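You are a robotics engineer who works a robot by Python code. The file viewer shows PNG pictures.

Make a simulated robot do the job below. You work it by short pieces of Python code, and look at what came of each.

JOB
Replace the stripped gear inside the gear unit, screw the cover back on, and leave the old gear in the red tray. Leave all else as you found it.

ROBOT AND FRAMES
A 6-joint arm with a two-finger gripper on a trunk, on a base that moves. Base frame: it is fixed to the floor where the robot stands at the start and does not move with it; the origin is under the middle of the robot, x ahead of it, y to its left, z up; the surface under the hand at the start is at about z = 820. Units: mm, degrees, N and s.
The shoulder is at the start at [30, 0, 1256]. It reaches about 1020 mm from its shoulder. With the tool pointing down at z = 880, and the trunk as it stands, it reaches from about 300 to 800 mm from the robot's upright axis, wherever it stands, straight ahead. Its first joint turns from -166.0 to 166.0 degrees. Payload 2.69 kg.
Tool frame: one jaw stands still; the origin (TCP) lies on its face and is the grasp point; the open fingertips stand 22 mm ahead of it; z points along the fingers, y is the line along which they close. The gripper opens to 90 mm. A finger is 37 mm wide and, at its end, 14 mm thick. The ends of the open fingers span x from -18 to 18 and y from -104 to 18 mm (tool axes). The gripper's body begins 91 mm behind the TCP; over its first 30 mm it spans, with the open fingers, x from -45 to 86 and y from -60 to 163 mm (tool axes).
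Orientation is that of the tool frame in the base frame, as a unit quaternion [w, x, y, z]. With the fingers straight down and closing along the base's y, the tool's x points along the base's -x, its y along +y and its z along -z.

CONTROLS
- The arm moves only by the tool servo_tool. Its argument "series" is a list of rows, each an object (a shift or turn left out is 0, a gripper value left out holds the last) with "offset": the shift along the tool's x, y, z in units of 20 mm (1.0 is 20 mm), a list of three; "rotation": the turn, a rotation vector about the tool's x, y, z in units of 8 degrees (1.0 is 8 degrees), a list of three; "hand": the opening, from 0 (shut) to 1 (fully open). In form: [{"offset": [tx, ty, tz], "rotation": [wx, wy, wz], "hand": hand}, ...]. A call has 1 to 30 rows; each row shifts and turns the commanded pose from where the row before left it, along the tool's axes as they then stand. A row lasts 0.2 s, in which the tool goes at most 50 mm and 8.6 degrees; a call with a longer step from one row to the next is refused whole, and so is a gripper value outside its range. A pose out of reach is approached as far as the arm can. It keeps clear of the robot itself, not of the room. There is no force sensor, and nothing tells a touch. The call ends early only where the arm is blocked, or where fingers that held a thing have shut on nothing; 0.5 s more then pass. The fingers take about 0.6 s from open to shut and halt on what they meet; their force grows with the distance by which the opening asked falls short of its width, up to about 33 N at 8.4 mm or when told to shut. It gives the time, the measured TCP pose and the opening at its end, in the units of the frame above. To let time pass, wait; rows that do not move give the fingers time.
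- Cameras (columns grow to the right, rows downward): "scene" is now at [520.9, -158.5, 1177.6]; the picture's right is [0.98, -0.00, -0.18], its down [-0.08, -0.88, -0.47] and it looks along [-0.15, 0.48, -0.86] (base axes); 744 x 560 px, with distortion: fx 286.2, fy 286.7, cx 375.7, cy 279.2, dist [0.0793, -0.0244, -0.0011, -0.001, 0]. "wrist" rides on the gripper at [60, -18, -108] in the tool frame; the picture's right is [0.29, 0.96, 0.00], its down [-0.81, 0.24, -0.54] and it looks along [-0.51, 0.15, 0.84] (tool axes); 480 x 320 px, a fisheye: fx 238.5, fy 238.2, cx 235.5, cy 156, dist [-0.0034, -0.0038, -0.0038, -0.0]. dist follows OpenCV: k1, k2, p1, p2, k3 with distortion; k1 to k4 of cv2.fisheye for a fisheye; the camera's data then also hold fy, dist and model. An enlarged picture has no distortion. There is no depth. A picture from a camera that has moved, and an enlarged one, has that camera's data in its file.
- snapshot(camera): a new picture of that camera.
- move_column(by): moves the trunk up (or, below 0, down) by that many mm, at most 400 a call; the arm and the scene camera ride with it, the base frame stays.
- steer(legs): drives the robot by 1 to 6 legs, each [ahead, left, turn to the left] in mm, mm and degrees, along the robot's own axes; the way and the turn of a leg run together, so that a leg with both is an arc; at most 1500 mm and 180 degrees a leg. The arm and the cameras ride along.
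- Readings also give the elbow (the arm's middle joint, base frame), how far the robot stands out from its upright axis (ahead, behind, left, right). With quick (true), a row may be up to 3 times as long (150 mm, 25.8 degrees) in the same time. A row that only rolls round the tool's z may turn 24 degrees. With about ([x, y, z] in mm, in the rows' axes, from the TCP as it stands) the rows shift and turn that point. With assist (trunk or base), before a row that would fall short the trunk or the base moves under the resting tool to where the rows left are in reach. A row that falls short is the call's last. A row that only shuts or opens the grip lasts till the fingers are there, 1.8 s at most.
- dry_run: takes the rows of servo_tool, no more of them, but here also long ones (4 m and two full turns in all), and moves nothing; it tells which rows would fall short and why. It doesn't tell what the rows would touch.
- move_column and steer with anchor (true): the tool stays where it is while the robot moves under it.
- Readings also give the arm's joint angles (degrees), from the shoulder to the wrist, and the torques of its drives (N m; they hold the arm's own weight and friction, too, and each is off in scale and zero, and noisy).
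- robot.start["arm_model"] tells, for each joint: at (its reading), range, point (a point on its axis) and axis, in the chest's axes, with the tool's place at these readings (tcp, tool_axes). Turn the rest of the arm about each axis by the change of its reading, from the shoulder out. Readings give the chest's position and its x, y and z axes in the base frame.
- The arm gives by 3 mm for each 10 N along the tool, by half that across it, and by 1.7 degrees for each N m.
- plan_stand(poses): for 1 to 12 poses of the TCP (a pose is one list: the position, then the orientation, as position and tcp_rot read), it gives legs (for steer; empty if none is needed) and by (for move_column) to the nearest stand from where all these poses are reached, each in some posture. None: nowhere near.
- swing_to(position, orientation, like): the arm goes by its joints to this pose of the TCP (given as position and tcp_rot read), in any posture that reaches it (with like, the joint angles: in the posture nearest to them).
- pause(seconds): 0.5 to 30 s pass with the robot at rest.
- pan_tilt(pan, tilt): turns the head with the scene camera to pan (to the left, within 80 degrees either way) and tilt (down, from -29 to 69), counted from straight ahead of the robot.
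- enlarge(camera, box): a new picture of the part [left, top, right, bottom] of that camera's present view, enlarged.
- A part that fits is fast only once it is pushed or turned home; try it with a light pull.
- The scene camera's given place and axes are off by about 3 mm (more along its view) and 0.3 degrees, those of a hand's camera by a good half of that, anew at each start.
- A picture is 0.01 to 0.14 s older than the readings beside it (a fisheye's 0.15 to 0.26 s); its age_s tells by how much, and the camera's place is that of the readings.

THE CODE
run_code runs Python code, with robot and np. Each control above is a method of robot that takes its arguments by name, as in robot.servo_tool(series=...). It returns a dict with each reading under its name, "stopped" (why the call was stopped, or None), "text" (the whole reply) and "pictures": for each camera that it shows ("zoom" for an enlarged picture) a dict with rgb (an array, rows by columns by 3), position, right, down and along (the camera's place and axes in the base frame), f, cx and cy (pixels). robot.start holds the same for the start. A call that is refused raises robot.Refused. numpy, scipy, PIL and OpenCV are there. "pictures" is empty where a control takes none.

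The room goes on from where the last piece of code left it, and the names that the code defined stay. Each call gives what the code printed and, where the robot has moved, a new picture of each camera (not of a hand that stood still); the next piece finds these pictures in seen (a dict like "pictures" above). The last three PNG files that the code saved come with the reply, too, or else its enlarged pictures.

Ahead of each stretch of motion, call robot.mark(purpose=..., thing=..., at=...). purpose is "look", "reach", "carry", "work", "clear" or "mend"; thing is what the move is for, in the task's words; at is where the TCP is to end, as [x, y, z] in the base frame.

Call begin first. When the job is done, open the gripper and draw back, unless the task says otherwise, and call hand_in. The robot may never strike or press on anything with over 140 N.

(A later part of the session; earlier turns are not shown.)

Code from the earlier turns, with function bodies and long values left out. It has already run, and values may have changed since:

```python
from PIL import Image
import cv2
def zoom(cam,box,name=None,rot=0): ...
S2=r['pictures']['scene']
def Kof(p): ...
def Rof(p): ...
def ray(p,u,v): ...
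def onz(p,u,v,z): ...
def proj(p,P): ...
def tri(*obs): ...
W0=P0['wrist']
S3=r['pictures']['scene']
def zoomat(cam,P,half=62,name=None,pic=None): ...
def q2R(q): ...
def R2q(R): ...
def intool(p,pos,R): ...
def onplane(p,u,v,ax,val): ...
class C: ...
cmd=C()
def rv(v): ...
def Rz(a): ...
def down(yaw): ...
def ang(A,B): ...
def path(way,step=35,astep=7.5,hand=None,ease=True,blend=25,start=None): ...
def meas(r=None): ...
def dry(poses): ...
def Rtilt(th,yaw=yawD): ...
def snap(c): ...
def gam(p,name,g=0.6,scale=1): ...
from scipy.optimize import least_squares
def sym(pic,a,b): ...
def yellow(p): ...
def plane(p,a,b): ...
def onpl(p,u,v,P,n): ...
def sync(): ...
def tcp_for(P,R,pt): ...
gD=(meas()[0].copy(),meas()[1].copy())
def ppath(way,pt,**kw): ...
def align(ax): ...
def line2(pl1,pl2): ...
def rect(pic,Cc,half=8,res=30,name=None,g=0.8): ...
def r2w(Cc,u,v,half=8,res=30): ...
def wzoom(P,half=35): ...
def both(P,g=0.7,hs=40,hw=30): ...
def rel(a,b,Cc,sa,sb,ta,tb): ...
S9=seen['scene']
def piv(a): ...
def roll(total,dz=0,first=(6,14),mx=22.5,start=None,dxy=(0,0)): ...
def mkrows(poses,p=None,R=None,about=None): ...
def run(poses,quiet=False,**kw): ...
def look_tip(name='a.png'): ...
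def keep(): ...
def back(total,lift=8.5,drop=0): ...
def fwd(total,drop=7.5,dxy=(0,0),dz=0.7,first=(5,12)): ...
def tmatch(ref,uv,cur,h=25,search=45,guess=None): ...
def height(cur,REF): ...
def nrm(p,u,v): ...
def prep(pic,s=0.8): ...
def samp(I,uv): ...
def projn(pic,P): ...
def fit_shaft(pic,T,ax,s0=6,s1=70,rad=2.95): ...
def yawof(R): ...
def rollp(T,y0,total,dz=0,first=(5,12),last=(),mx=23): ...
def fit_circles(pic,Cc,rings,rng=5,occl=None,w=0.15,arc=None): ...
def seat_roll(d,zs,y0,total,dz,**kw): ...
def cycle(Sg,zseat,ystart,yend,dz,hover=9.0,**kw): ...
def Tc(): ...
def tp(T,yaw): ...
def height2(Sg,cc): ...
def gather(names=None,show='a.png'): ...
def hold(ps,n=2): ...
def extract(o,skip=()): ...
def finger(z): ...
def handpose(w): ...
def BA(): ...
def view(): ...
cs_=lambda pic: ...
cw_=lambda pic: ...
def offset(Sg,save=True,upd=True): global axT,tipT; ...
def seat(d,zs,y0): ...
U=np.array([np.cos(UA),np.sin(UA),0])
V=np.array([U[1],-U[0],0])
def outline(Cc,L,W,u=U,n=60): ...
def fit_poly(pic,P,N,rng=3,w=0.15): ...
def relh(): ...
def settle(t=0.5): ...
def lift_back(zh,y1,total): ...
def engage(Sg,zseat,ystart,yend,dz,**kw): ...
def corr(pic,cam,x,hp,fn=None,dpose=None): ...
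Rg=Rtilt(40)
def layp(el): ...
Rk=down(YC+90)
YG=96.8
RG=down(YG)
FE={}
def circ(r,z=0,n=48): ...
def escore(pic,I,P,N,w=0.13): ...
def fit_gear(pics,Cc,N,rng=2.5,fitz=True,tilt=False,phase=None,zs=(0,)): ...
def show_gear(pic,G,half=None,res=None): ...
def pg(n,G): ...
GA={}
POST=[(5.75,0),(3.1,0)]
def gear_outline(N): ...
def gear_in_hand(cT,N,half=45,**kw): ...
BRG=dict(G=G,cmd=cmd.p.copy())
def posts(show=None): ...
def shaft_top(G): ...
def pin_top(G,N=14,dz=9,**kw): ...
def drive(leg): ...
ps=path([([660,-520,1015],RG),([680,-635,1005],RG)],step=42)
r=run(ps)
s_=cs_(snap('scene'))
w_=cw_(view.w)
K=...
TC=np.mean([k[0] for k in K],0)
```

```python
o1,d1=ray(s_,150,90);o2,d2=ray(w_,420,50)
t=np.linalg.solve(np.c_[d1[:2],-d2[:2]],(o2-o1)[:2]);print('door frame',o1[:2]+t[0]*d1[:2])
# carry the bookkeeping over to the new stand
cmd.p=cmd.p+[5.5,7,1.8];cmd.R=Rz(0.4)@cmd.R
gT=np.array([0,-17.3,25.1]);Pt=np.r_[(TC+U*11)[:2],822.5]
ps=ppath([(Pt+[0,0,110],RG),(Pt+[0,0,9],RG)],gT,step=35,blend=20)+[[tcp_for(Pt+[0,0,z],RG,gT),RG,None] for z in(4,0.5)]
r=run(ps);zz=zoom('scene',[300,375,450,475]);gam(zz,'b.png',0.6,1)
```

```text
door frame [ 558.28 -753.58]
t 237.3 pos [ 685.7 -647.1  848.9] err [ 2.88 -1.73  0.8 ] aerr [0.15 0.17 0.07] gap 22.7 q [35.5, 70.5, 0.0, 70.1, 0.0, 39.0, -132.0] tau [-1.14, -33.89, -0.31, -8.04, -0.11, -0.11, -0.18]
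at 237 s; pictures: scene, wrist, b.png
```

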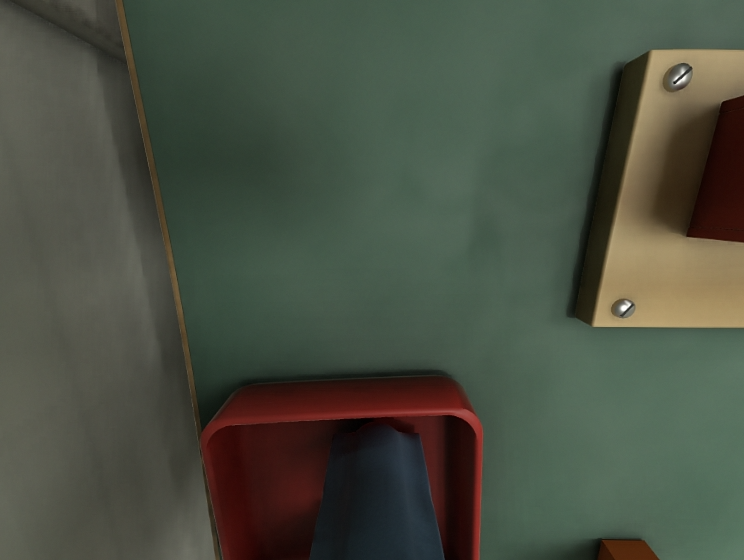

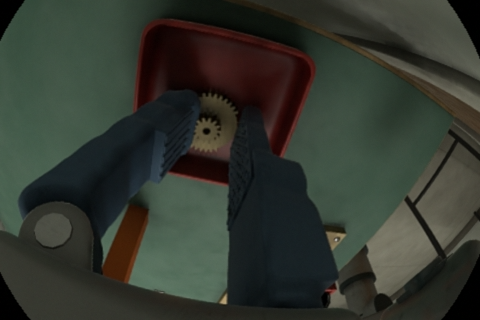

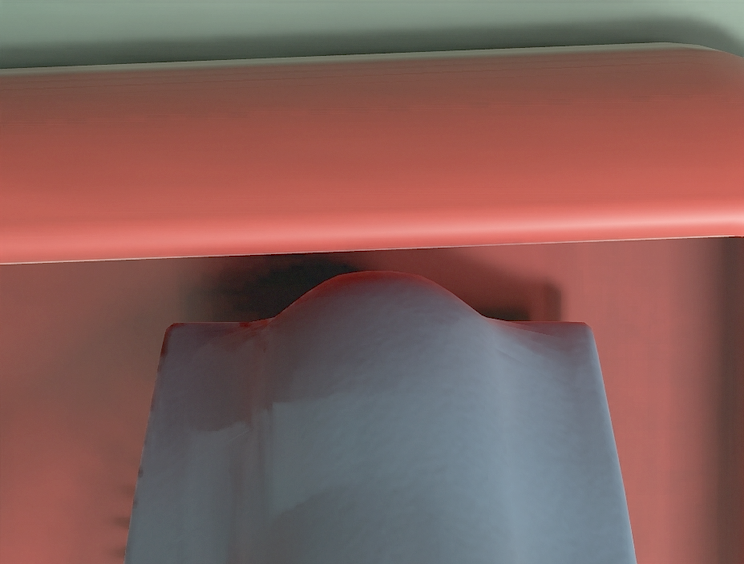

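```python
p0=cmd.p+[0,0,-1.5];p1=p0-V*3+[0,0,3]
r=run([[p0,RG,None],[p0,RG,0.36]],quiet=True)
robot.mark(purpose='clear',thing='stripped gear',at=(p1+[-20,0,150]).tolist())
r=run([[p1,RG,None]]+path([(p1+[0,0,50],RG),(p1+[-25,5,150],RG)],start=(p1,RG),step=38),quiet=True)
Image.fromarray(snap('scene')['rgb']).save('b.png')
NG=np.array([590.8,108.2,828]);gN=tcp_for(NG,RG,[0,-17.4,17.5]);EO=np.array([1,-1,1.])
robot.mark(purpose='reach',thing='new gear',at=gN.tolist())
ps=path([([590,-480,1010],RG),([565,20,985],RG),(gN-V*4+[0,0,85],RG),(gN-V*4+[0,0,32]-EO,RG)],step=46,blend=35);dry(ps)
r=run(ps);settle()
p,Rm=view();G=gear_in_hand(Rm.T@(NG-p),36,zs=(-2,0,2),rng=7,half=50);H=pin_top(G,fitz=False);gam(G['pic'],'a.png',0.8,1.5)
```

```text
every row is in reach
t 245.2 pos [570.9 105.1 875.5] err [ 2.35 -1.57 -1.  ] aerr [0.07 0.25 0.15] gap 32.6 q [-40.1, 58.1, 0.0, 96.3, -0.4, 25.5, -56.1] tau [-1.5, -31.95, 0.57, -5.33, -0.12, -0.13, -0.17]
gear [591.59 108.14 827.55] ph 6.32 sc 2.00 axis [ 0.04 -0.04]
  in tool [  1.43 -20.73  48.09] hand [570.69 107.25 875.58] yaw 96.74 tool z [-0.16  0.15]
  pinion [591.61 108.11 836.55] ph 21.97 sc 1.37 axis [0. 0.]
    in tool [  1.48 -20.77  39.09]
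at 246 s; pictures: scene, wrist, b.png, a.png
```

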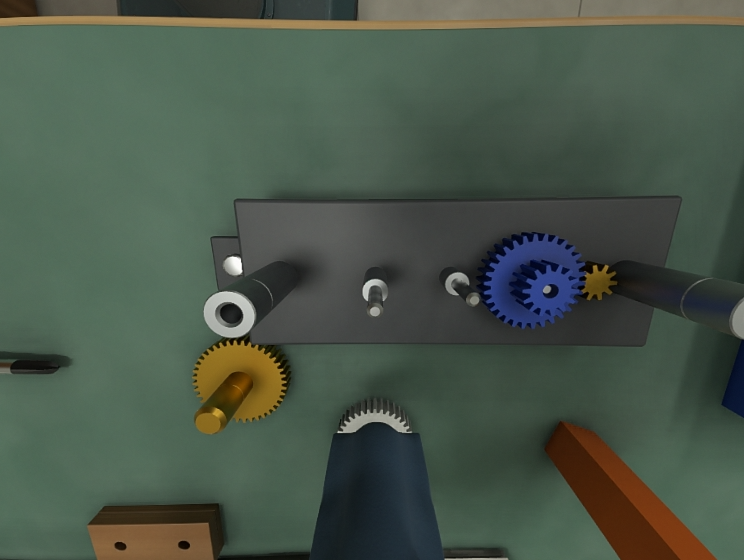

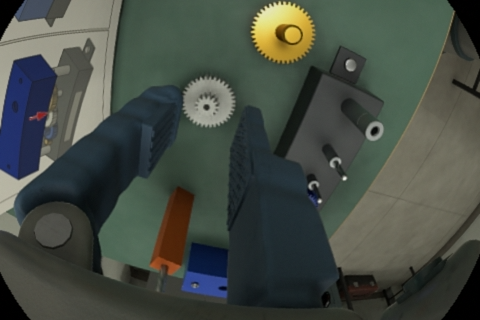

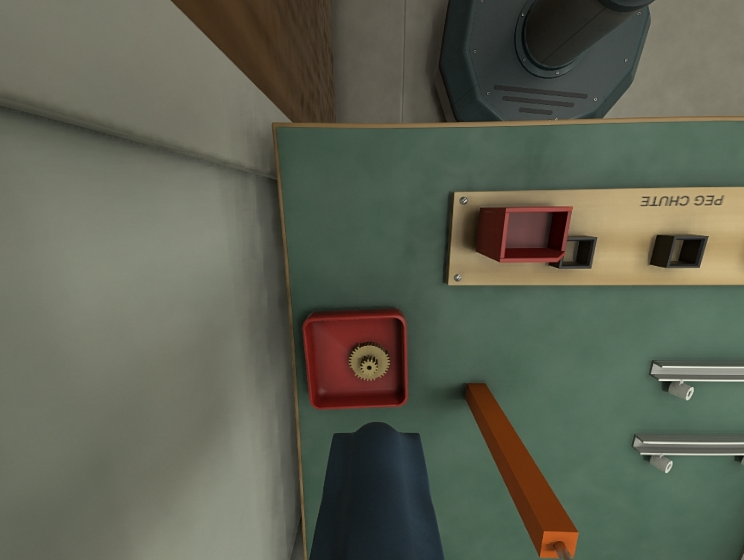

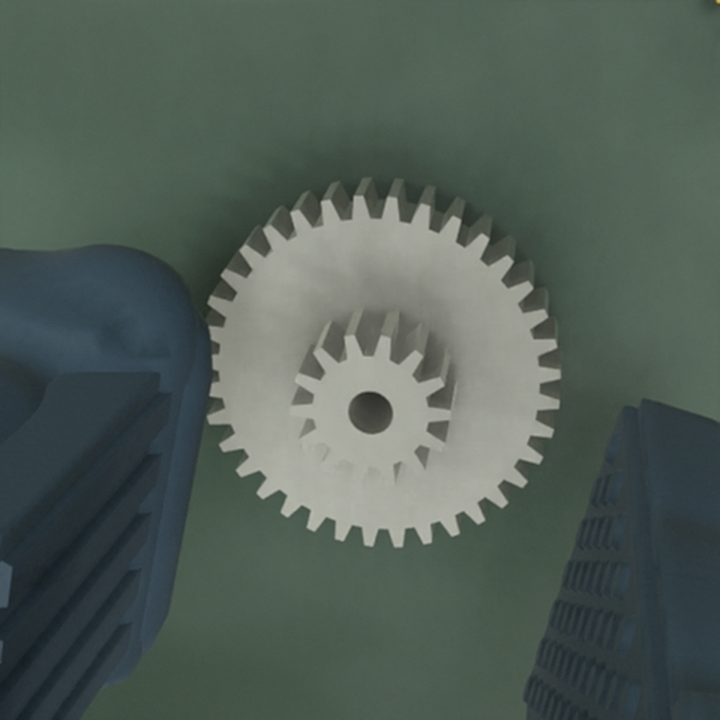

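```python
zb=cs_(zoomat('scene',GA['bpin']['c'],62));B=fit_gear(zb,GA['bpin']['c'],14,rng=3,fitz=False);pg('blue pinion',B)
p,Rm=G['hp'];dlt=Rm@(G['T']-[0,-20.3,18.6]);pn=cmd.p+dlt
r=run([[cmd.p+dlt*[.5,1,.35],RG,None],[cmd.p+dlt*[1,1,.7],RG,None],[cmd.p+dlt*[1,1,.9],RG,None],[pn,RG,None]]);settle()
G=gear_in_hand([0,-20.3,18.6],36,zs=(-1.5,0,1.5),half=55);gam(G['pic'],'a.png',0.7,1.5)
```

```text
blue pinion [497.73 149.92 862.67] ph 19.80 sc 2.33 axis [0. 0.]
t 247.0 pos [571.1 103.2 848.2] err [ 1.87 -2.02  1.18] aerr [0.07 0.25 0.15] gap 32.6 q [-39.9, 61.6, 0.0, 94.8, -0.4, 23.5, -56.2] tau [-2.02, -32.09, 0.03, -5.22, -0.07, -0.22, -0.17]
gear [591.05 108.56 827.27] ph 6.35 sc 1.64 axis [ 0.19 -0.07]
  in tool [ -0.62 -20.51  18.84] hand [570.73 105.56 846.08] yaw 96.76 tool z [-0.09  0.08]
at 247 s; pictures: scene, wrist, a.png
```

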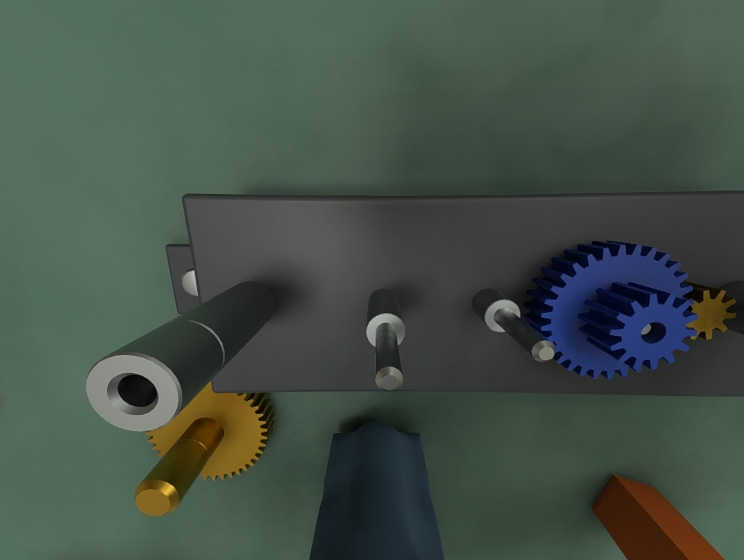

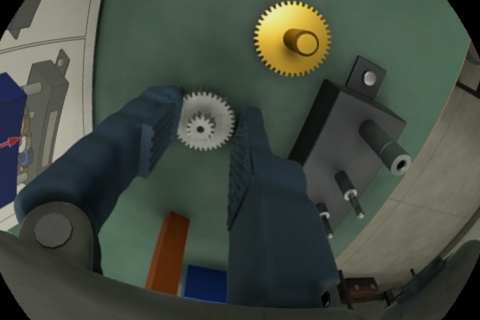

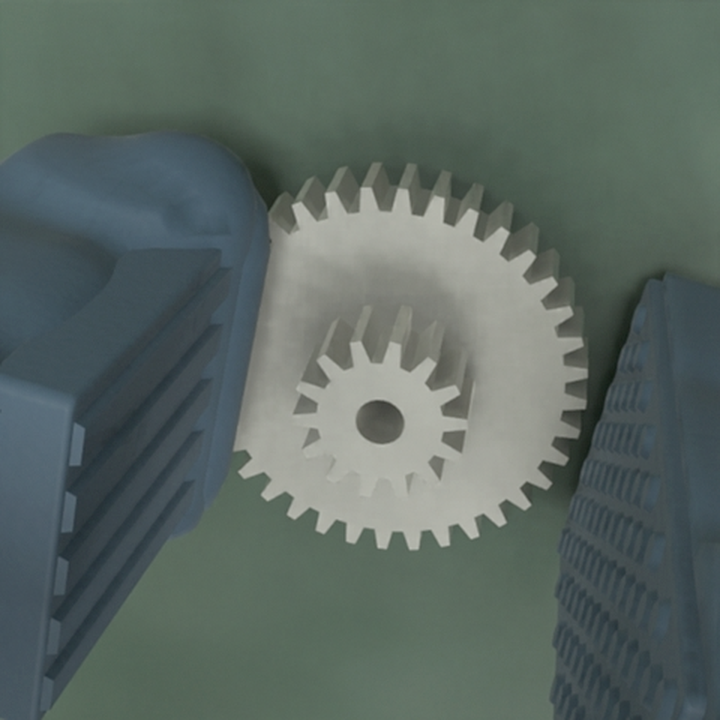

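```python
pn2=pn+V*1.0+[0,0,-1.8]
r=run([[pn+V*.6+[0,0,-0.9],RG,0.31],[pn2,RG,None],[pn2,RG,0.2]]);settle()
G=gear_in_hand([-0.6,-18.3,17.2],36,zs=(-1,0,1),half=55);H=pin_top(G,fitz=False);gam(G['pic'],'a.png',0.7,1.5)
```

```text
t 248.5 pos [573.9 105.  845.1] err [ 3.67 -0.34 -0.12] aerr [-0.26  0.23 -0.01] gap 23.0 q [-39.9, 62.0, 0.0, 94.1, -0.5, 24.1, -56.2] tau [-2.43, -30.52, -0.15, -6.1, -0.07, -0.13, -0.1]
gear [588.22 107.74 828.09] ph 6.28 sc 1.28 axis [ 0.04 -0.33]
  in tool [ -1.06 -17.22  17.3 ] hand [571.27 104.74 845.44] yaw 96.80 tool z [0.08 0.3 ]
  pinion [588.18 107.77 837.09] ph 21.92 sc 1.39 axis [0. 0.]
    in tool [ -1.05 -17.17   8.3 ]
at 249 s; pictures: scene, wrist, a.png
```

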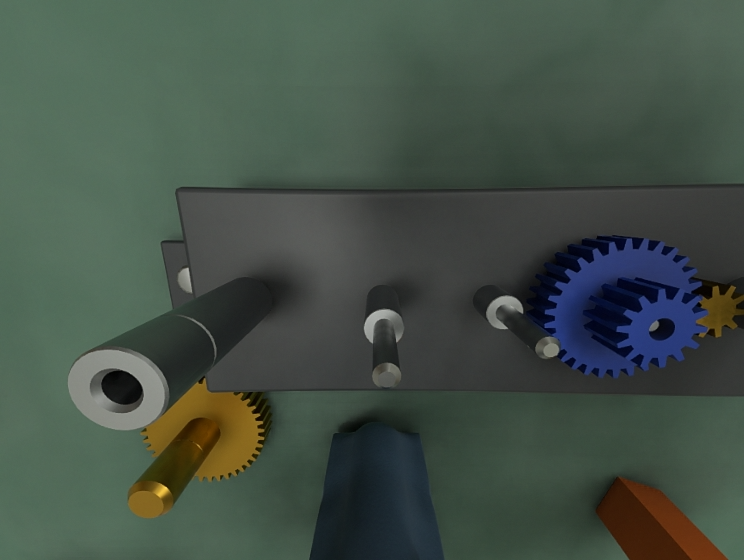

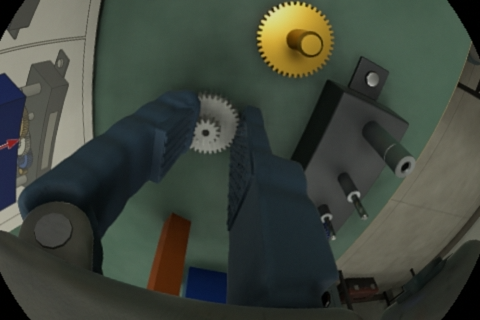

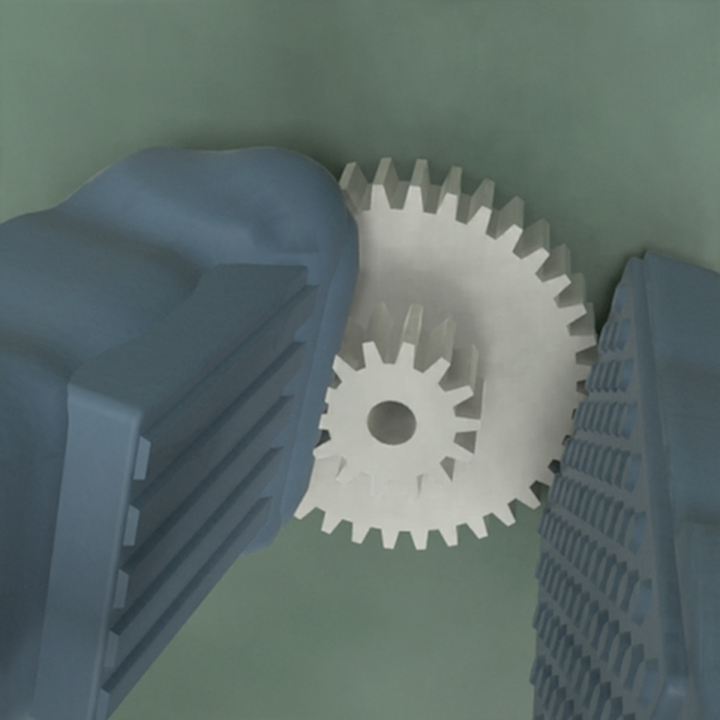

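```python
gT=G['T']+[0,0,8];WP_=np.array([500.5,125.15,871.56]);Rn=down(YG+0.4);EO=G['hp'][0]-cmd.p
c0=cmd.p+cmd.R@gT
ps=ppath([(c0+[0,0,20],RG),(c0*[1,1,0]+[-8,10,890],RG),(WP_+[0,0,20]-EO,Rn),(WP_+[0,0,5]-EO,Rn)],gT,step=24,blend=12)
robot.mark(purpose='carry',thing='new gear',at=tcp_for(WP_-[0,0,17],Rn,gT).tolist())
r=run(ps);settle()
PINR=[(1.2,0),(2.0,-1.2)]
def locate(feats,show='b.png'):
    """rigid shift (seen - map) of the present reading, by least squares over features seen in both cameras"""
    rays=[];t=[]
    for n,cam in feats:
        P=FE[n];q=cs_(zoomat('scene',P,45)) if cam=='s' else cw_(wzoom(P,30));rg=POST if n.startswith('post') else PINR
        c,s=fit_circles(q,P,rg,4.5);o,d=ray(q,*proj(q,c));rays.append((P,o,d,1 if cam=='w' else .4))
        im=rect(q,c,7,10,g=.7).copy();cv2.circle(im,(70,70),int(rg[0][0]*10),(255,0,0),1);t.append(im)
    C0=WP_
    def res(x): return np.concatenate([np.cross(C0+rv(x[3:])@(P-C0)+x[:3]-o,d)*w/.08 for P,o,d,w in rays]+[x[3:]/.15])
    s=least_squares(res,np.zeros(6),loss='soft_l1');x=s.x
    print('  shift',x,'res',(np.linalg.norm(s.fun[:-3].reshape(-1,3),axis=1)*.08))
    if show: Image.fromarray(np.hstack(t)).save(show)
    return lambda X:C0+rv(x[3:]).T@(np.array(X)-x[:3]-C0),x
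FT=[('post1','w'),('post2','w'),('bpin','w'),('post1','s'),('post2','s'),('bpin','s')]
def check_new(FT=FT):
    G=gear_in_hand([-1.06,-17.2,17.3],36,half=50,rng=1.5);H=pin_top(G,fitz=False);f,x=locate(FT)
    ax=(H['c']-G['c'])/9;ax=(ax+G['R'][:,2])/2;Bm=f(G['c']-ax*8);print('bottom - pin top',Bm-WP_,'tilt',np.degrees(ax[:2]),'phase',round(G['ph']-x[5],2));gam(G['pic'],'a.png',0.7,1.5);return Bm-WP_,G
e,G=check_new()
```

```text
t 251.1 pos [484.4 119.9 902.2] err [ 1.9  -2.64  0.56] aerr [-0.25  0.07 -0.09] gap 23.0 q [-47.6, 51.4, 0.0, 107.8, 0.0, 20.6, -49.4] tau [-1.69, -29.47, -0.55, -4.61, -0.05, -0.11, -0.16]
gear [501.08 125.43 883.48] ph 6.76 sc 1.30 axis [-0.52 -0.75]
  in tool [ -1.12 -17.25  17.35] hand [484.12 122.11 900.84] yaw 97.32 tool z [ 0.05 -0.02]
  pinion [501.04 125.36 892.48] ph 22.48 sc 1.40 axis [0. 0.]
    in tool [ -1.06 -17.2    8.35]
  shift [ 0.35 -0.11 -0.27  0.09  0.02  0.04] res [0.11 0.04 0.07 0.12 0.08 0.55]
bottom - pin top [0.28 0.48 4.19] tilt [-0.39 -0.6 ] phase 6.72
at 252 s; pictures: scene, wrist, b.png, a.png
```

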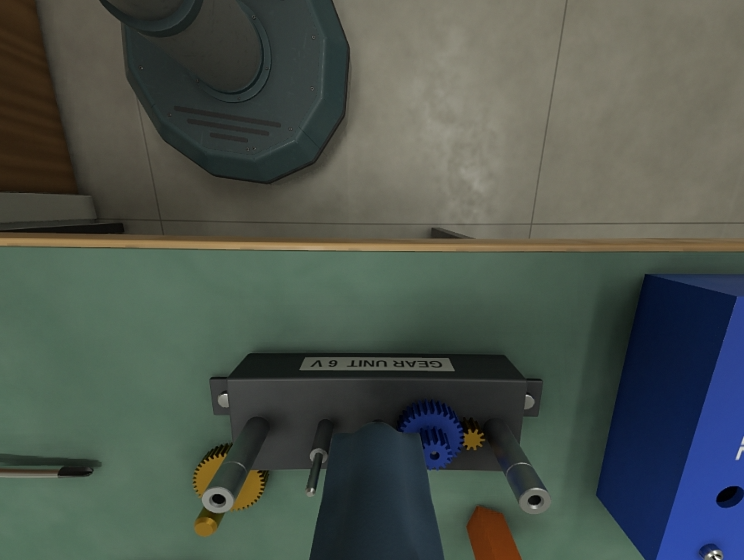

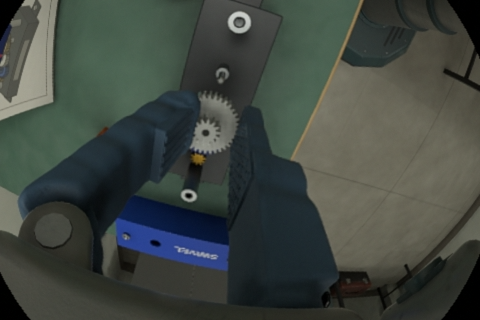

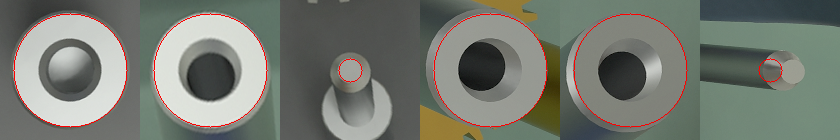

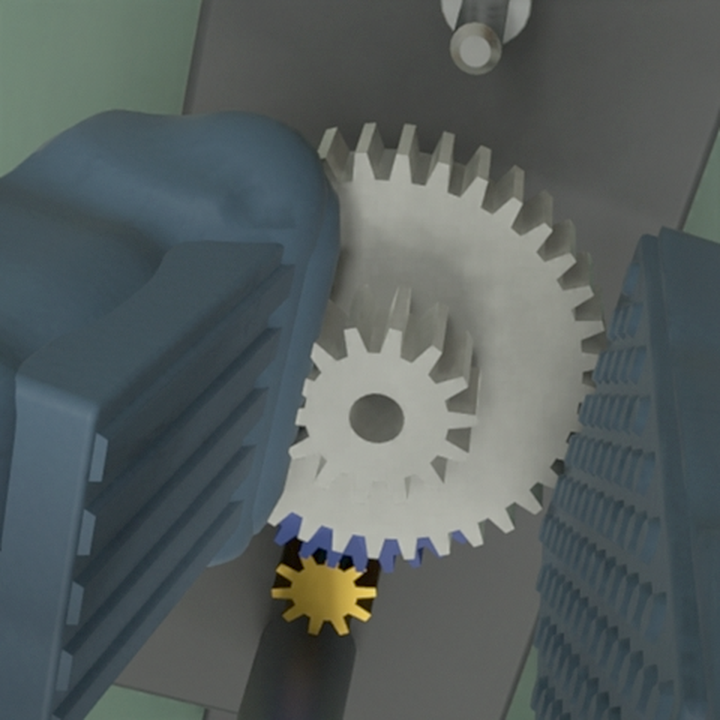

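```python
FT=FT[:5];q=cmd.p+[-0.25,-0.4,0]
r=run([[q+[0,0,-z],Rn,None] for z in(2.5,4.5,6,7.2)]);settle()
e,G=check_new(FT)
```

```text
t 252.5 pos [483.7 121.3 896.6] err [ 1.45 -0.84  2.16] aerr [-0.16 -0.01 -0.09] gap 23.0 q [-47.6, 52.2, 0.0, 107.5, 0.0, 20.2, -49.3] tau [-2.03, -29.06, 0.34, -5.03, -0.11, -0.3, -0.11]
gear [500.87 125.15 878.66] ph 6.43 sc 1.32 axis [-1.44 -0.66]
  in tool [ -1.   -17.23  16.97] hand [483.9  122.   895.62] yaw 97.14 tool z [-0.01 -0.03]
  pinion [500.67 125.07 887.66] ph 22.45 sc 1.46 axis [0. 0.]
    in tool [ -0.96 -17.02   7.97]
  shift [ 0.4  -0.67  0.64  0.02  0.01 -0.08] res [0.04 0.04 0.06 0.06 0.05]
bottom - pin top [ 0.16  0.75 -1.54] tilt [-1.37 -0.57] phase 6.51
at 253 s; pictures: scene, wrist, b.png, a.png
```

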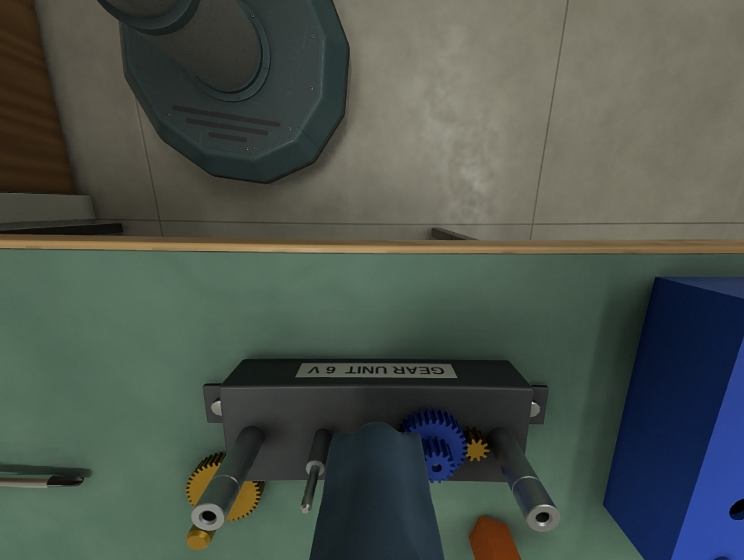

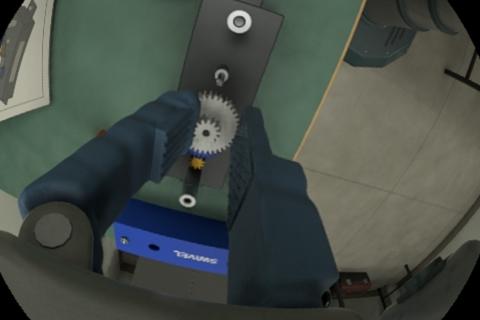

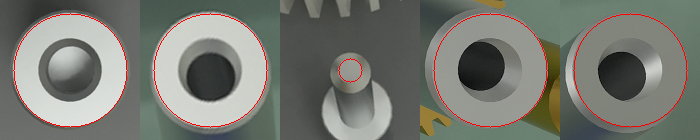

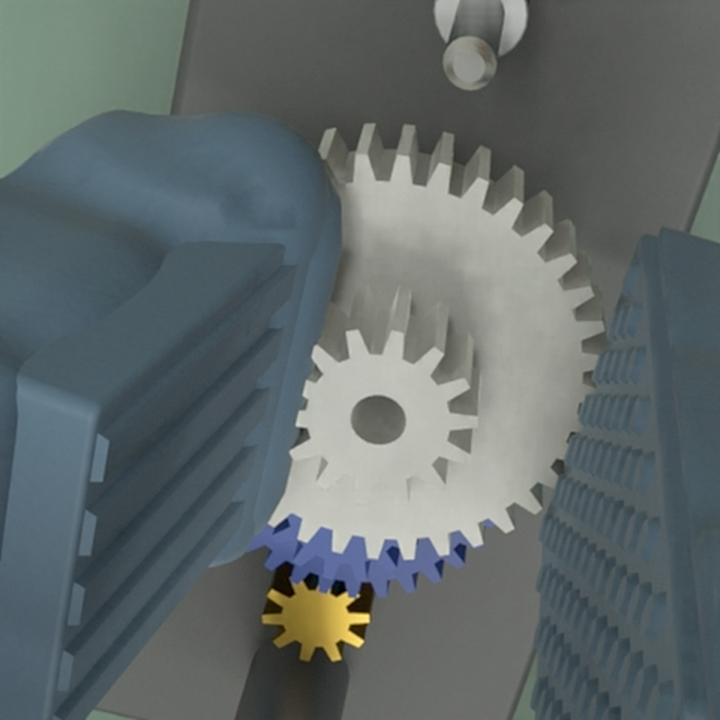

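```python
q=cmd.p+[-0.2,-0.9,0]
r=run([[q+[0,0,-z],Rn,None] for z in(0,1,2.2,3.5)]);settle()
e,G=check_new(FT)
```

```text
t 254.0 pos [484.8 119.5 891.4] err [ 2.75 -1.74  0.46] aerr [-0.16 -0.01 -0.09] gap 23.0 q [-47.5, 52.7, 0.0, 107.5, 0.2, 19.7, -49.7] tau [-1.53, -28.65, 0.24, -4.71, -0.07, -0.21, 0.0]
gear [501.36 124.92 874.7 ] ph 6.58 sc 1.33 axis [-1.15 -0.81]
  in tool [ -1.07 -17.21  17.14] hand [484.43 121.68 891.85] yaw 97.24 tool z [ 0.03 -0.04]
  pinion [501.18 124.87 883.7 ] ph 22.52 sc 1.44 axis [0. 0.]
    in tool [ -1.05 -17.02   8.14]
  shift [ 0.66 -0.13  0.97  0.01  0.   -0.01] res [0.02 0.04 0.02 0.06 0.07]
bottom - pin top [ 0.36 -0.03 -5.83] tilt [-1.14 -0.57] phase 6.59
at 255 s; pictures: scene, wrist, b.png, a.png
```

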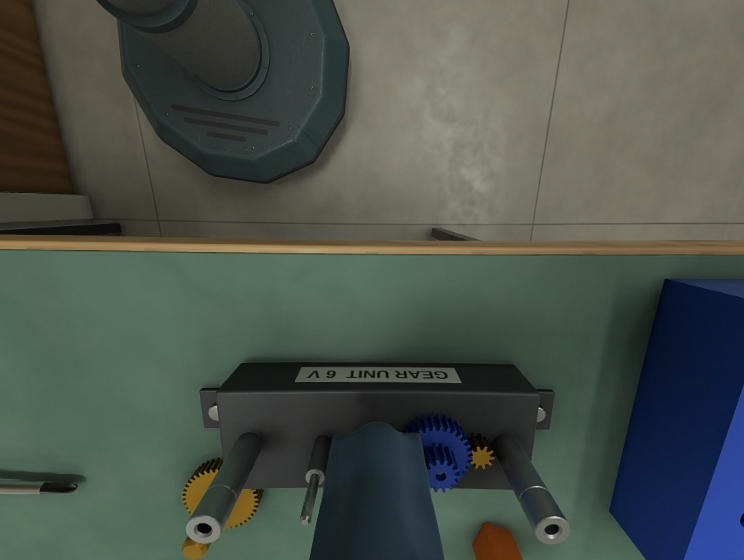

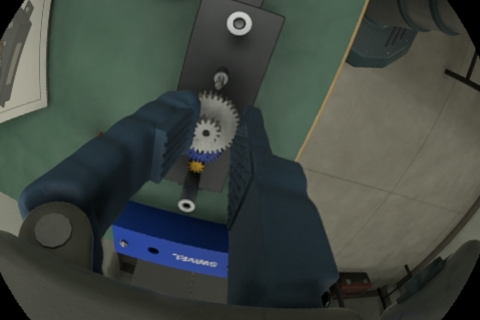

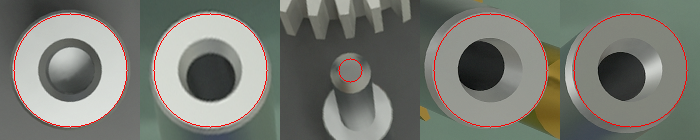

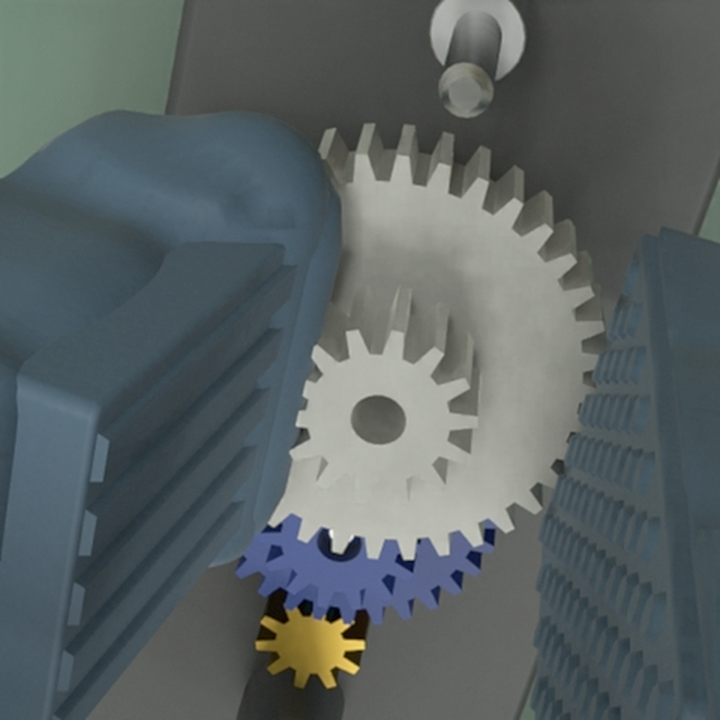

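```python
q=cmd.p.copy()
robot.mark(purpose='work',thing='new gear',at=[484,121,880])
r=run([[q+[0,0,-z],Rn,None] for z in(2,4,6.5,9,11,12.8)]);settle()
e,G=check_new(FT[:3])
```

```text
t 255.9 pos [484.6 119.8 880.4] err [ 2.55 -1.44  2.26] aerr [-0.08 -0.09 -0.09] gap 23.0 q [-47.6, 54.1, 0.0, 106.9, -0.1, 18.7, -49.4] tau [-1.69, -27.23, 0.1, -4.8, 0.04, -0.08, -0.08]
gear [500.82 124.44 862.7 ] ph 6.65 sc 1.35 axis [-1.24 -0.72]
  in tool [ -1.04 -17.22  17.07] hand [483.88 121.22 879.78] yaw 97.33 tool z [0.01 0.02]
  pinion [500.63 124.39 871.7 ] ph 22.58 sc 1.45 axis [0. 0.]
    in tool [ -1.01 -17.02   8.07]
  shift [ 0.41 -0.81  0.45  0.01  0.    0.07] res [0.02 0.   0.02]
bottom - pin top [  0.08   0.18 -17.31] tilt [-1.23 -0.54] phase 6.58
at 256 s; pictures: scene, wrist, b.png, a.png
```

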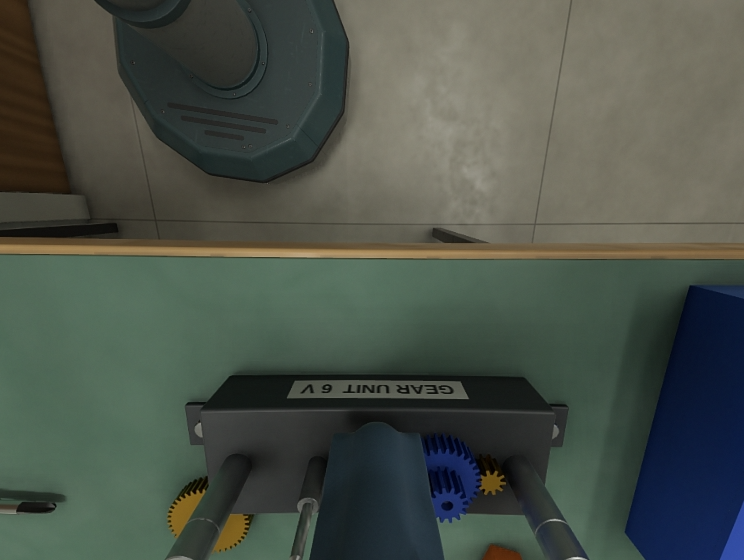

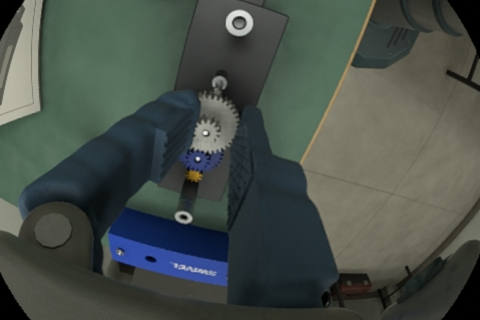

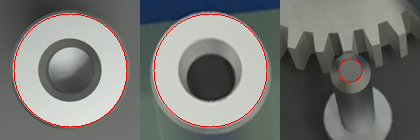

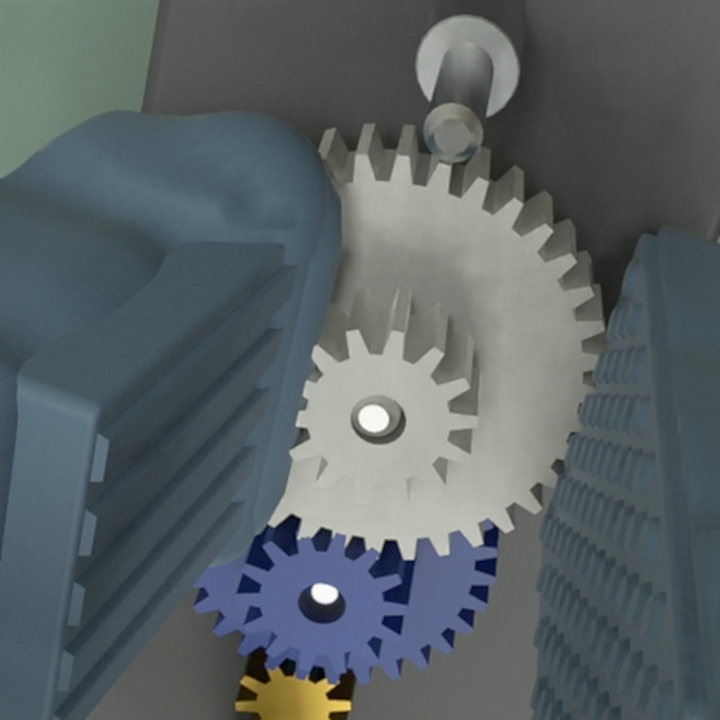

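```python
p0=cmd.p+[0,0,1.6];p1=p0-V*2.5+[0,0,2.5]
robot.mark(purpose='clear',thing='new gear',at=(p1+[0,0,42]).tolist())
r=run([[p0,Rn,0.36],[p0+[0,0,1],Rn,None],[p0+[0,0,1.5],Rn,None],[p1,Rn,None],[p1+[0,0,8],Rn,None],[p1+[0,0,24],Rn,None],[p1+[0,0,42],Rn,None]],quiet=True)
view();zz=cw_(wzoom(WP_,45));gam(zz,'b.png',0.7,1.5)
PBw=np.array([565.3,42,827.8]);gB2=tcp_for(PBw,RG,[-0.3,-6.2,24.3]);EO=np.array([1.5,-0.5,0.3])
robot.mark(purpose='reach',thing='brass output gear',at=gB2.tolist())
r=run(path([(gB2*[1,1,0]+[0,5,cmd.p[2]],RG),(gB2-V*4+[0,0,32]-EO,RG)],step=30,blend=15));settle()
p,Rm=view();G=gear_in_hand(Rm.T@(PBw-p),40,zs=(-2,0,2),rng=4,half=50);gam(G['pic'],'a.png',0.8,1.5)
```

```text
t 260.2 pos [555.1  39.5 884.6] err [ 1.39 -1.49  0.8 ] aerr [-0.32 -0.02 -0.01] gap 32.4 q [-35.5, 53.6, 0.0, 107.2, 0.5, 19.3, -61.5] tau [-1.71, -30.13, -0.69, -4.12, -0.17, -0.08, -0.05]
gear [564.7   42.52 828.  ] ph 6.89 sc 1.85 axis [ 0.33 -0.11]
  in tool [ -0.23 -10.61  56.21] hand [554.55  41.02 884.27] yaw 96.80 tool z [ 0.36 -0.01]
at 261 s; pictures: scene, wrist, b.png, a.png
```

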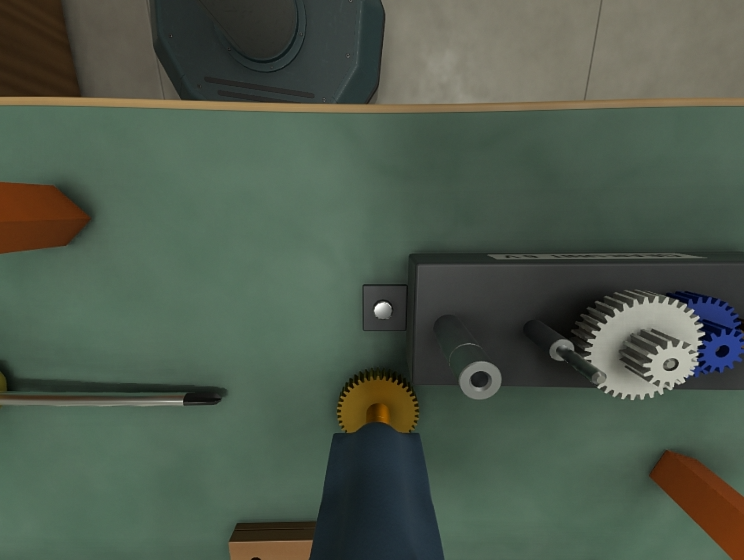

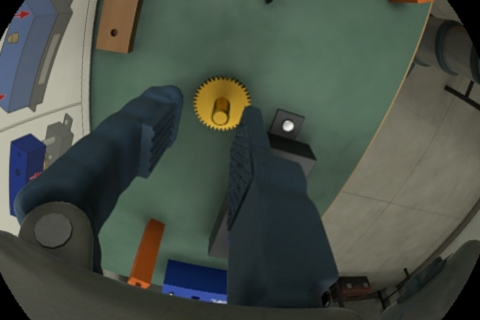

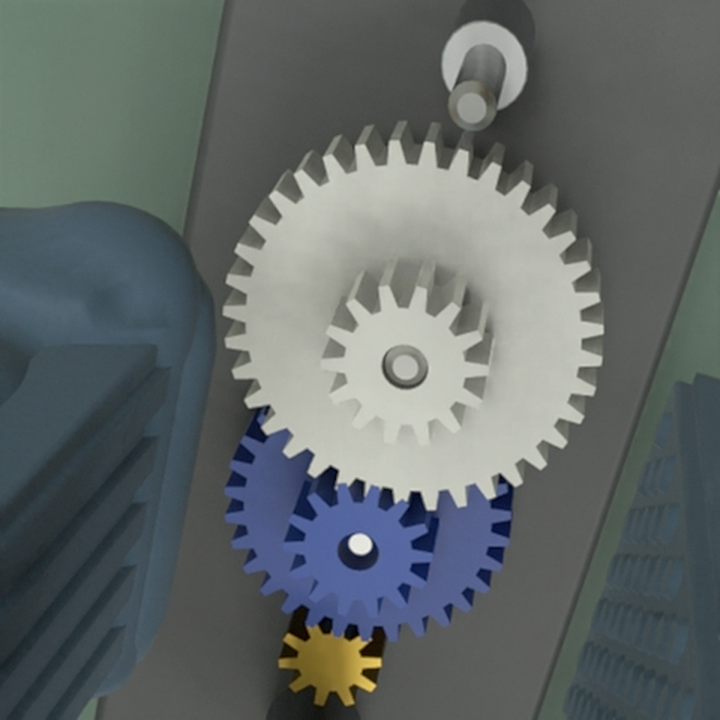

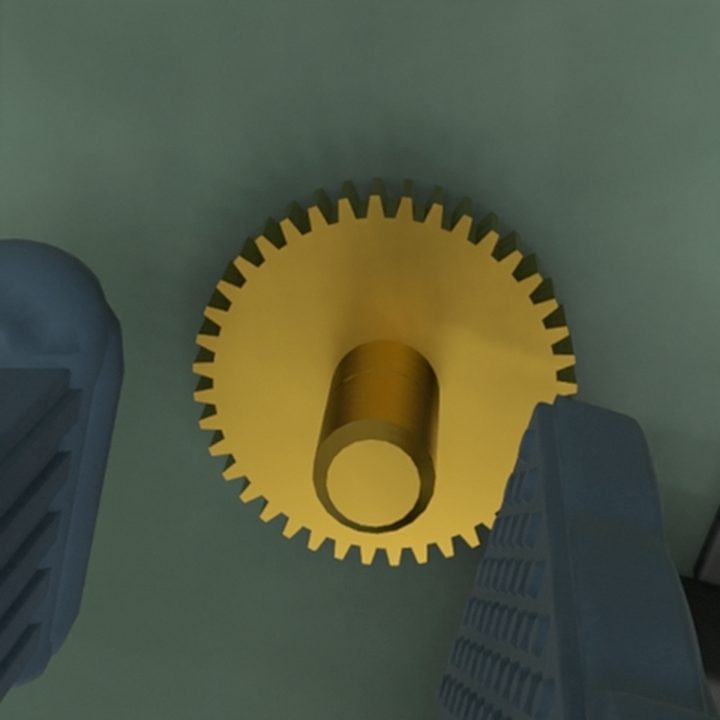

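```python
W2=fit_gear(zz,WP_,14,fitz=False);pg('white pinion',W2)
p,Rm=G['hp'];dlt=Rm@(G['T']-[-0.3,-7.0,24.3]);pb=cmd.p+dlt
r=run([[cmd.p+dlt*[.2,1,.3],RG,None],[cmd.p+dlt*[.5,1,.65],RG,0.27],[cmd.p+dlt*[.8,1,.9],RG,None],[pb,RG,None],[pb,RG,None],[pb,RG,0.0]]);settle()
G=gear_in_hand([-0.3,-6.3,24.3],40,rng=1.5);shaft_top(G)
bT=G['T']+[0,0,8];BP=FE['bpin'];EO=G['hp'][0]-cmd.p
phw=6.75-(W2['ph']-19.68)*14/40;Rb=down(YG+phw-G['ph']);print(phw,EO)
c0=cmd.p+cmd.R@bT
ps=ppath([(c0+[0,0,25],RG),(c0*[1,1,0]+[-5,8,900],RG),(BP+[0,0,20]-EO,Rb),(BP+[0,0,5]-EO,Rb)],bT,step=24,blend=12)
robot.mark(purpose='carry',thing='brass output gear',at=[498,97,896])
if 9<r['finger_gap']<13:
    r=run(ps);settle()
    def check_brass(FT):
        G=gear_in_hand(bT-[0,0,8],40,rng=1.2,half=45);c=shaft_top(G);f,x=locate(FT)
        ax=(c-G['c'])/24.8;Bm=f(G['c']-ax*8);print('bottom - pin top',Bm-BP,'tilt',np.degrees(ax[:2]),'phase',round(G['ph']-x[5],2));gam(G['pic'],'a.png',0.6,1.5);return Bm-BP,G,ax
    FB=[('post1','w'),('post2','w'),('post1','s'),('post2','s')]
    e,G,ax=check_brass(FB)
```

```text
white pinion [499.85 123.7  871.56] ph 21.93 sc 1.60 axis [0. 0.]
t 262.4 pos [560.5  40.8 852.1] err [ 3.4  -0.56  0.23] aerr [-0.18  0.31 -0.01] gap 10.7 q [-35.4, 57.9, 0.0, 104.6, -0.4, 17.6, -60.8] tau [-1.11, -29.67, 0.35, -4.53, -0.01, -0.04, -0.29]
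gear [564.93  42.57 827.5 ] ph 6.89 sc 0.91 axis [-0.52 -0.33]
  in tool [ 0.22 -6.22 23.8 ] hand [558.84  42.17 851.33] yaw 96.78 tool z [0.27 0.29]
  shaft top in tool [ 0.31 -5.7  -1.  ] 3.0581317
5.963565156866856 [ 1.74  0.81 -0.53]
t 265.3 pos [497.2  97.  918.3] err [ 1.3  -0.16  0.64] aerr [-0.09  0.08  0.12] gap 10.7 q [-44.7, 48.8, 0.0, 110.1, 0.1, 20.9, -50.9] tau [-2.21, -28.2, -0.36, -5.18, -0.14, -0.11, -0.11]
gear [503.47  98.6  894.26] ph 6.86 sc 0.73 axis [ 0.7  -0.66]
  in tool [ 0.09 -5.92 24.22] hand [497.59  98.06 918.48] yaw 95.82 tool z [ 0.02 -0.07]
  shaft top in tool [ 0.12 -5.69 -0.58] 3.0438445
  shift [ 0.82 -0.15  1.37  0.14  0.01  0.08] res [0.09 0.04 0.1  0.06]
bottom - pin top [-1.17  0.41  4.62] tilt [-0.5  -0.18] phase 6.79
at 266 s; pictures: scene, wrist, b.png, a.png
```

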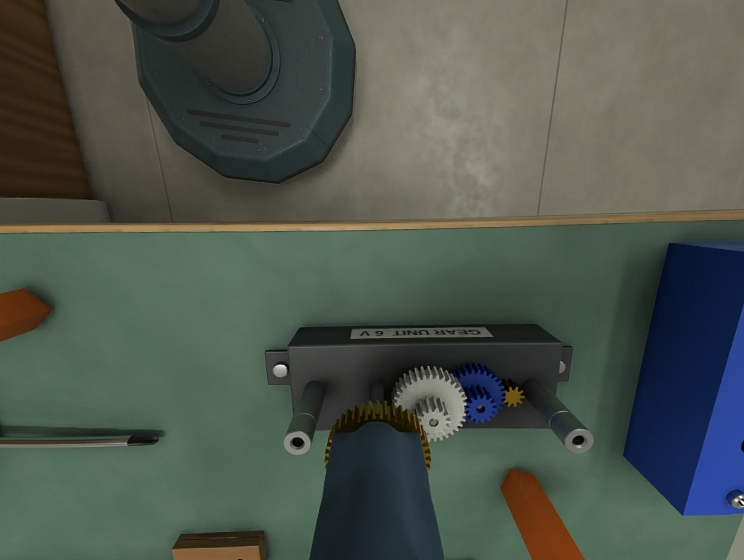

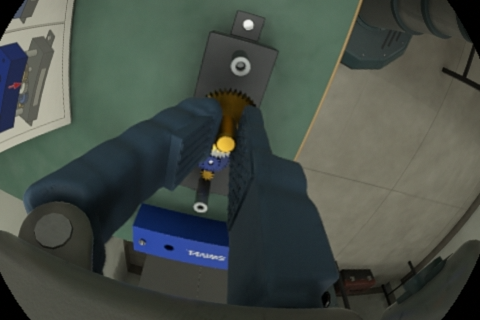

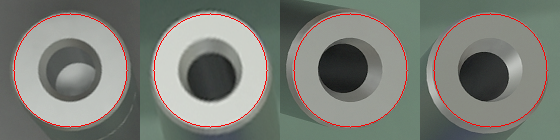

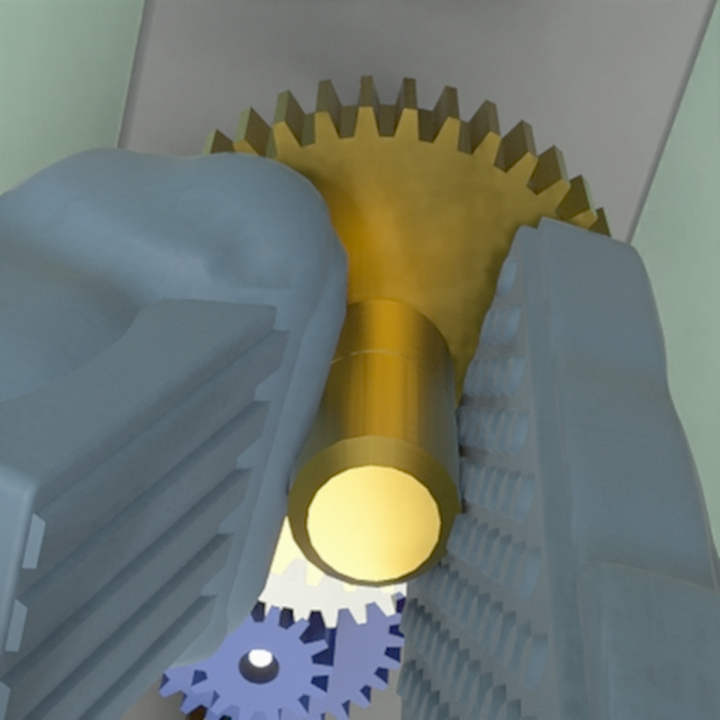

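```python
def check_brass(FT):
    p,Rm=view();c0=p+Rm@(bT-[0,0,8]);zw=cw_(wzoom(c0,45));zs=cs_(zoom('scene',[305,390,450,500]))
    Gs=[fit_gear([zs,zw],c0+V*dv,40,rng=0.0,tilt=True,phase=(6.89+yawof(Rm)-96.78+dp)%9) for dv,dp in((0,0),(-.3,.9),(.2,-.6))];G=max(Gs,key=lambda g:g['sc']);pg('gear',G)
    G['pic']=zw;G['hp']=(p,Rm);print('  in tool',Rm.T@(G['c']-p));c=shaft_top(G);f,x=locate(FT)
    ax=(c-G['c'])/24.8;Bm=f(G['c']-ax*8);print('bottom - pin top',Bm-BP,'tilt',np.degrees(ax[:2]),'phase',round(G['ph']-x[5],2));gam(G['pic'],'a.png',0.6,1.5);return Bm-BP,G,ax
e,G,ax=check_brass(FB)
q=cmd.p-e*[1,1,0]
r=run([[q+[0,0,-z],Rb,None] for z in(1.5,3,e[2]-0.7)]);settle()
e,G,ax=check_brass(FB)
```

```text
gear [503.19  98.95 893.26] ph 7.25 sc 0.68 axis [ 0.95 -1.08]
  in tool [-0.29 -5.67 25.21]
  shaft top in tool [-0.42 -5.56  0.41] 2.753552
  shift [ 0.82 -0.15  1.37  0.14  0.01  0.08] res [0.09 0.04 0.1  0.06]
bottom - pin top [-1.48  0.7   3.62] tilt [-0.27  0.22] phase 7.17
t 266.4 pos [499.3  96.6 913.9] err [ 1.92  0.14 -0.84] aerr [-0.09  0.08  0.12] gap 10.7 q [-44.5, 49.3, 0.0, 109.9, 0.0, 20.8, -51.1] tau [-1.81, -29.07, 0.09, -5.57, -0.04, -0.14, -0.24]
gear [503.75  97.41 889.34] ph 7.28 sc 0.67 axis [ 0.74 -1.06]
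  in tool [-0.29 -5.65 25.14]
  shaft top in tool [-0.4  -5.59  0.34] 2.8216944
  shift [-0.33 -1.06  0.27  0.07  0.01  0.03] res [0.09 0.04 0.1  0.08]
bottom - pin top [0.24 0.05 0.78] tilt [-0.09  0.27] phase 7.25
at 267 s; pictures: scene, wrist, b.png, a.png
```

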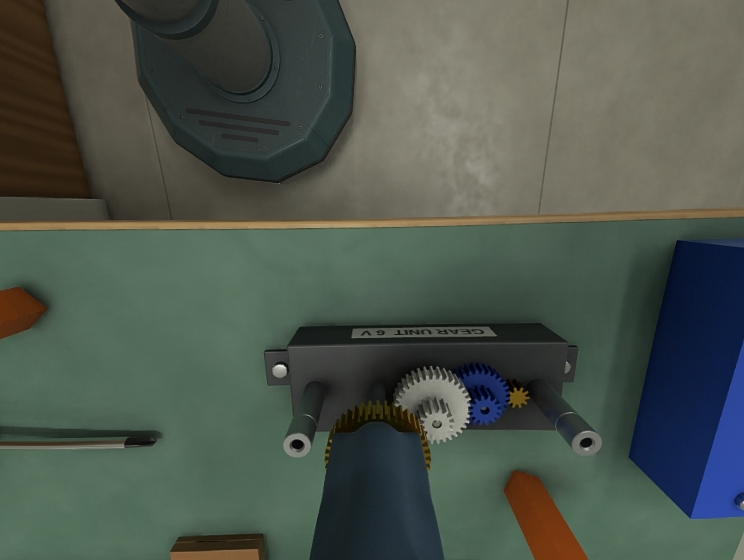

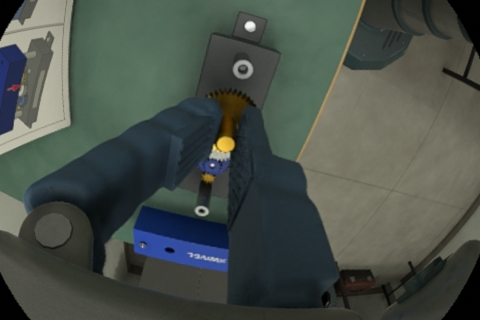

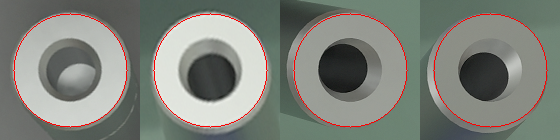

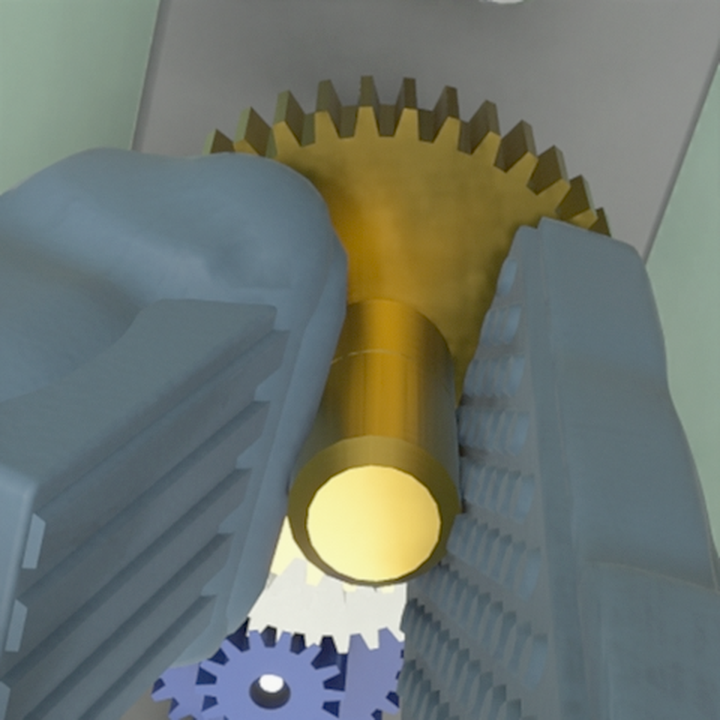

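```python
T_=[]
for g in (BRG['G'],G):
    zt=intool(g['pic'],*g['hp']);im=rect(zt,[5,-6,24.2],20,16,g=0.5).copy()
    for rad in (5.95,21.03,18.88): cv2.circle(im,(int((0-5+20)*16),320),int(rad*16),(255,0,0),1)
    T_.append(im)
Image.fromarray(np.hstack(T_)).save('a.png')
zs=intool(cs_(zoom('scene',[305,390,450,500])),*view.hp)
im=rect(zs,[0,-6,24.2],26,16,g=0.5).copy()
for rad in (21.03,18.88): cv2.circle(im,(416,416),int(rad*16),(255,0,0),1)
Image.fromarray(im).save('b.png')
```

```text
at 267 s; pictures: a.png, b.png
```

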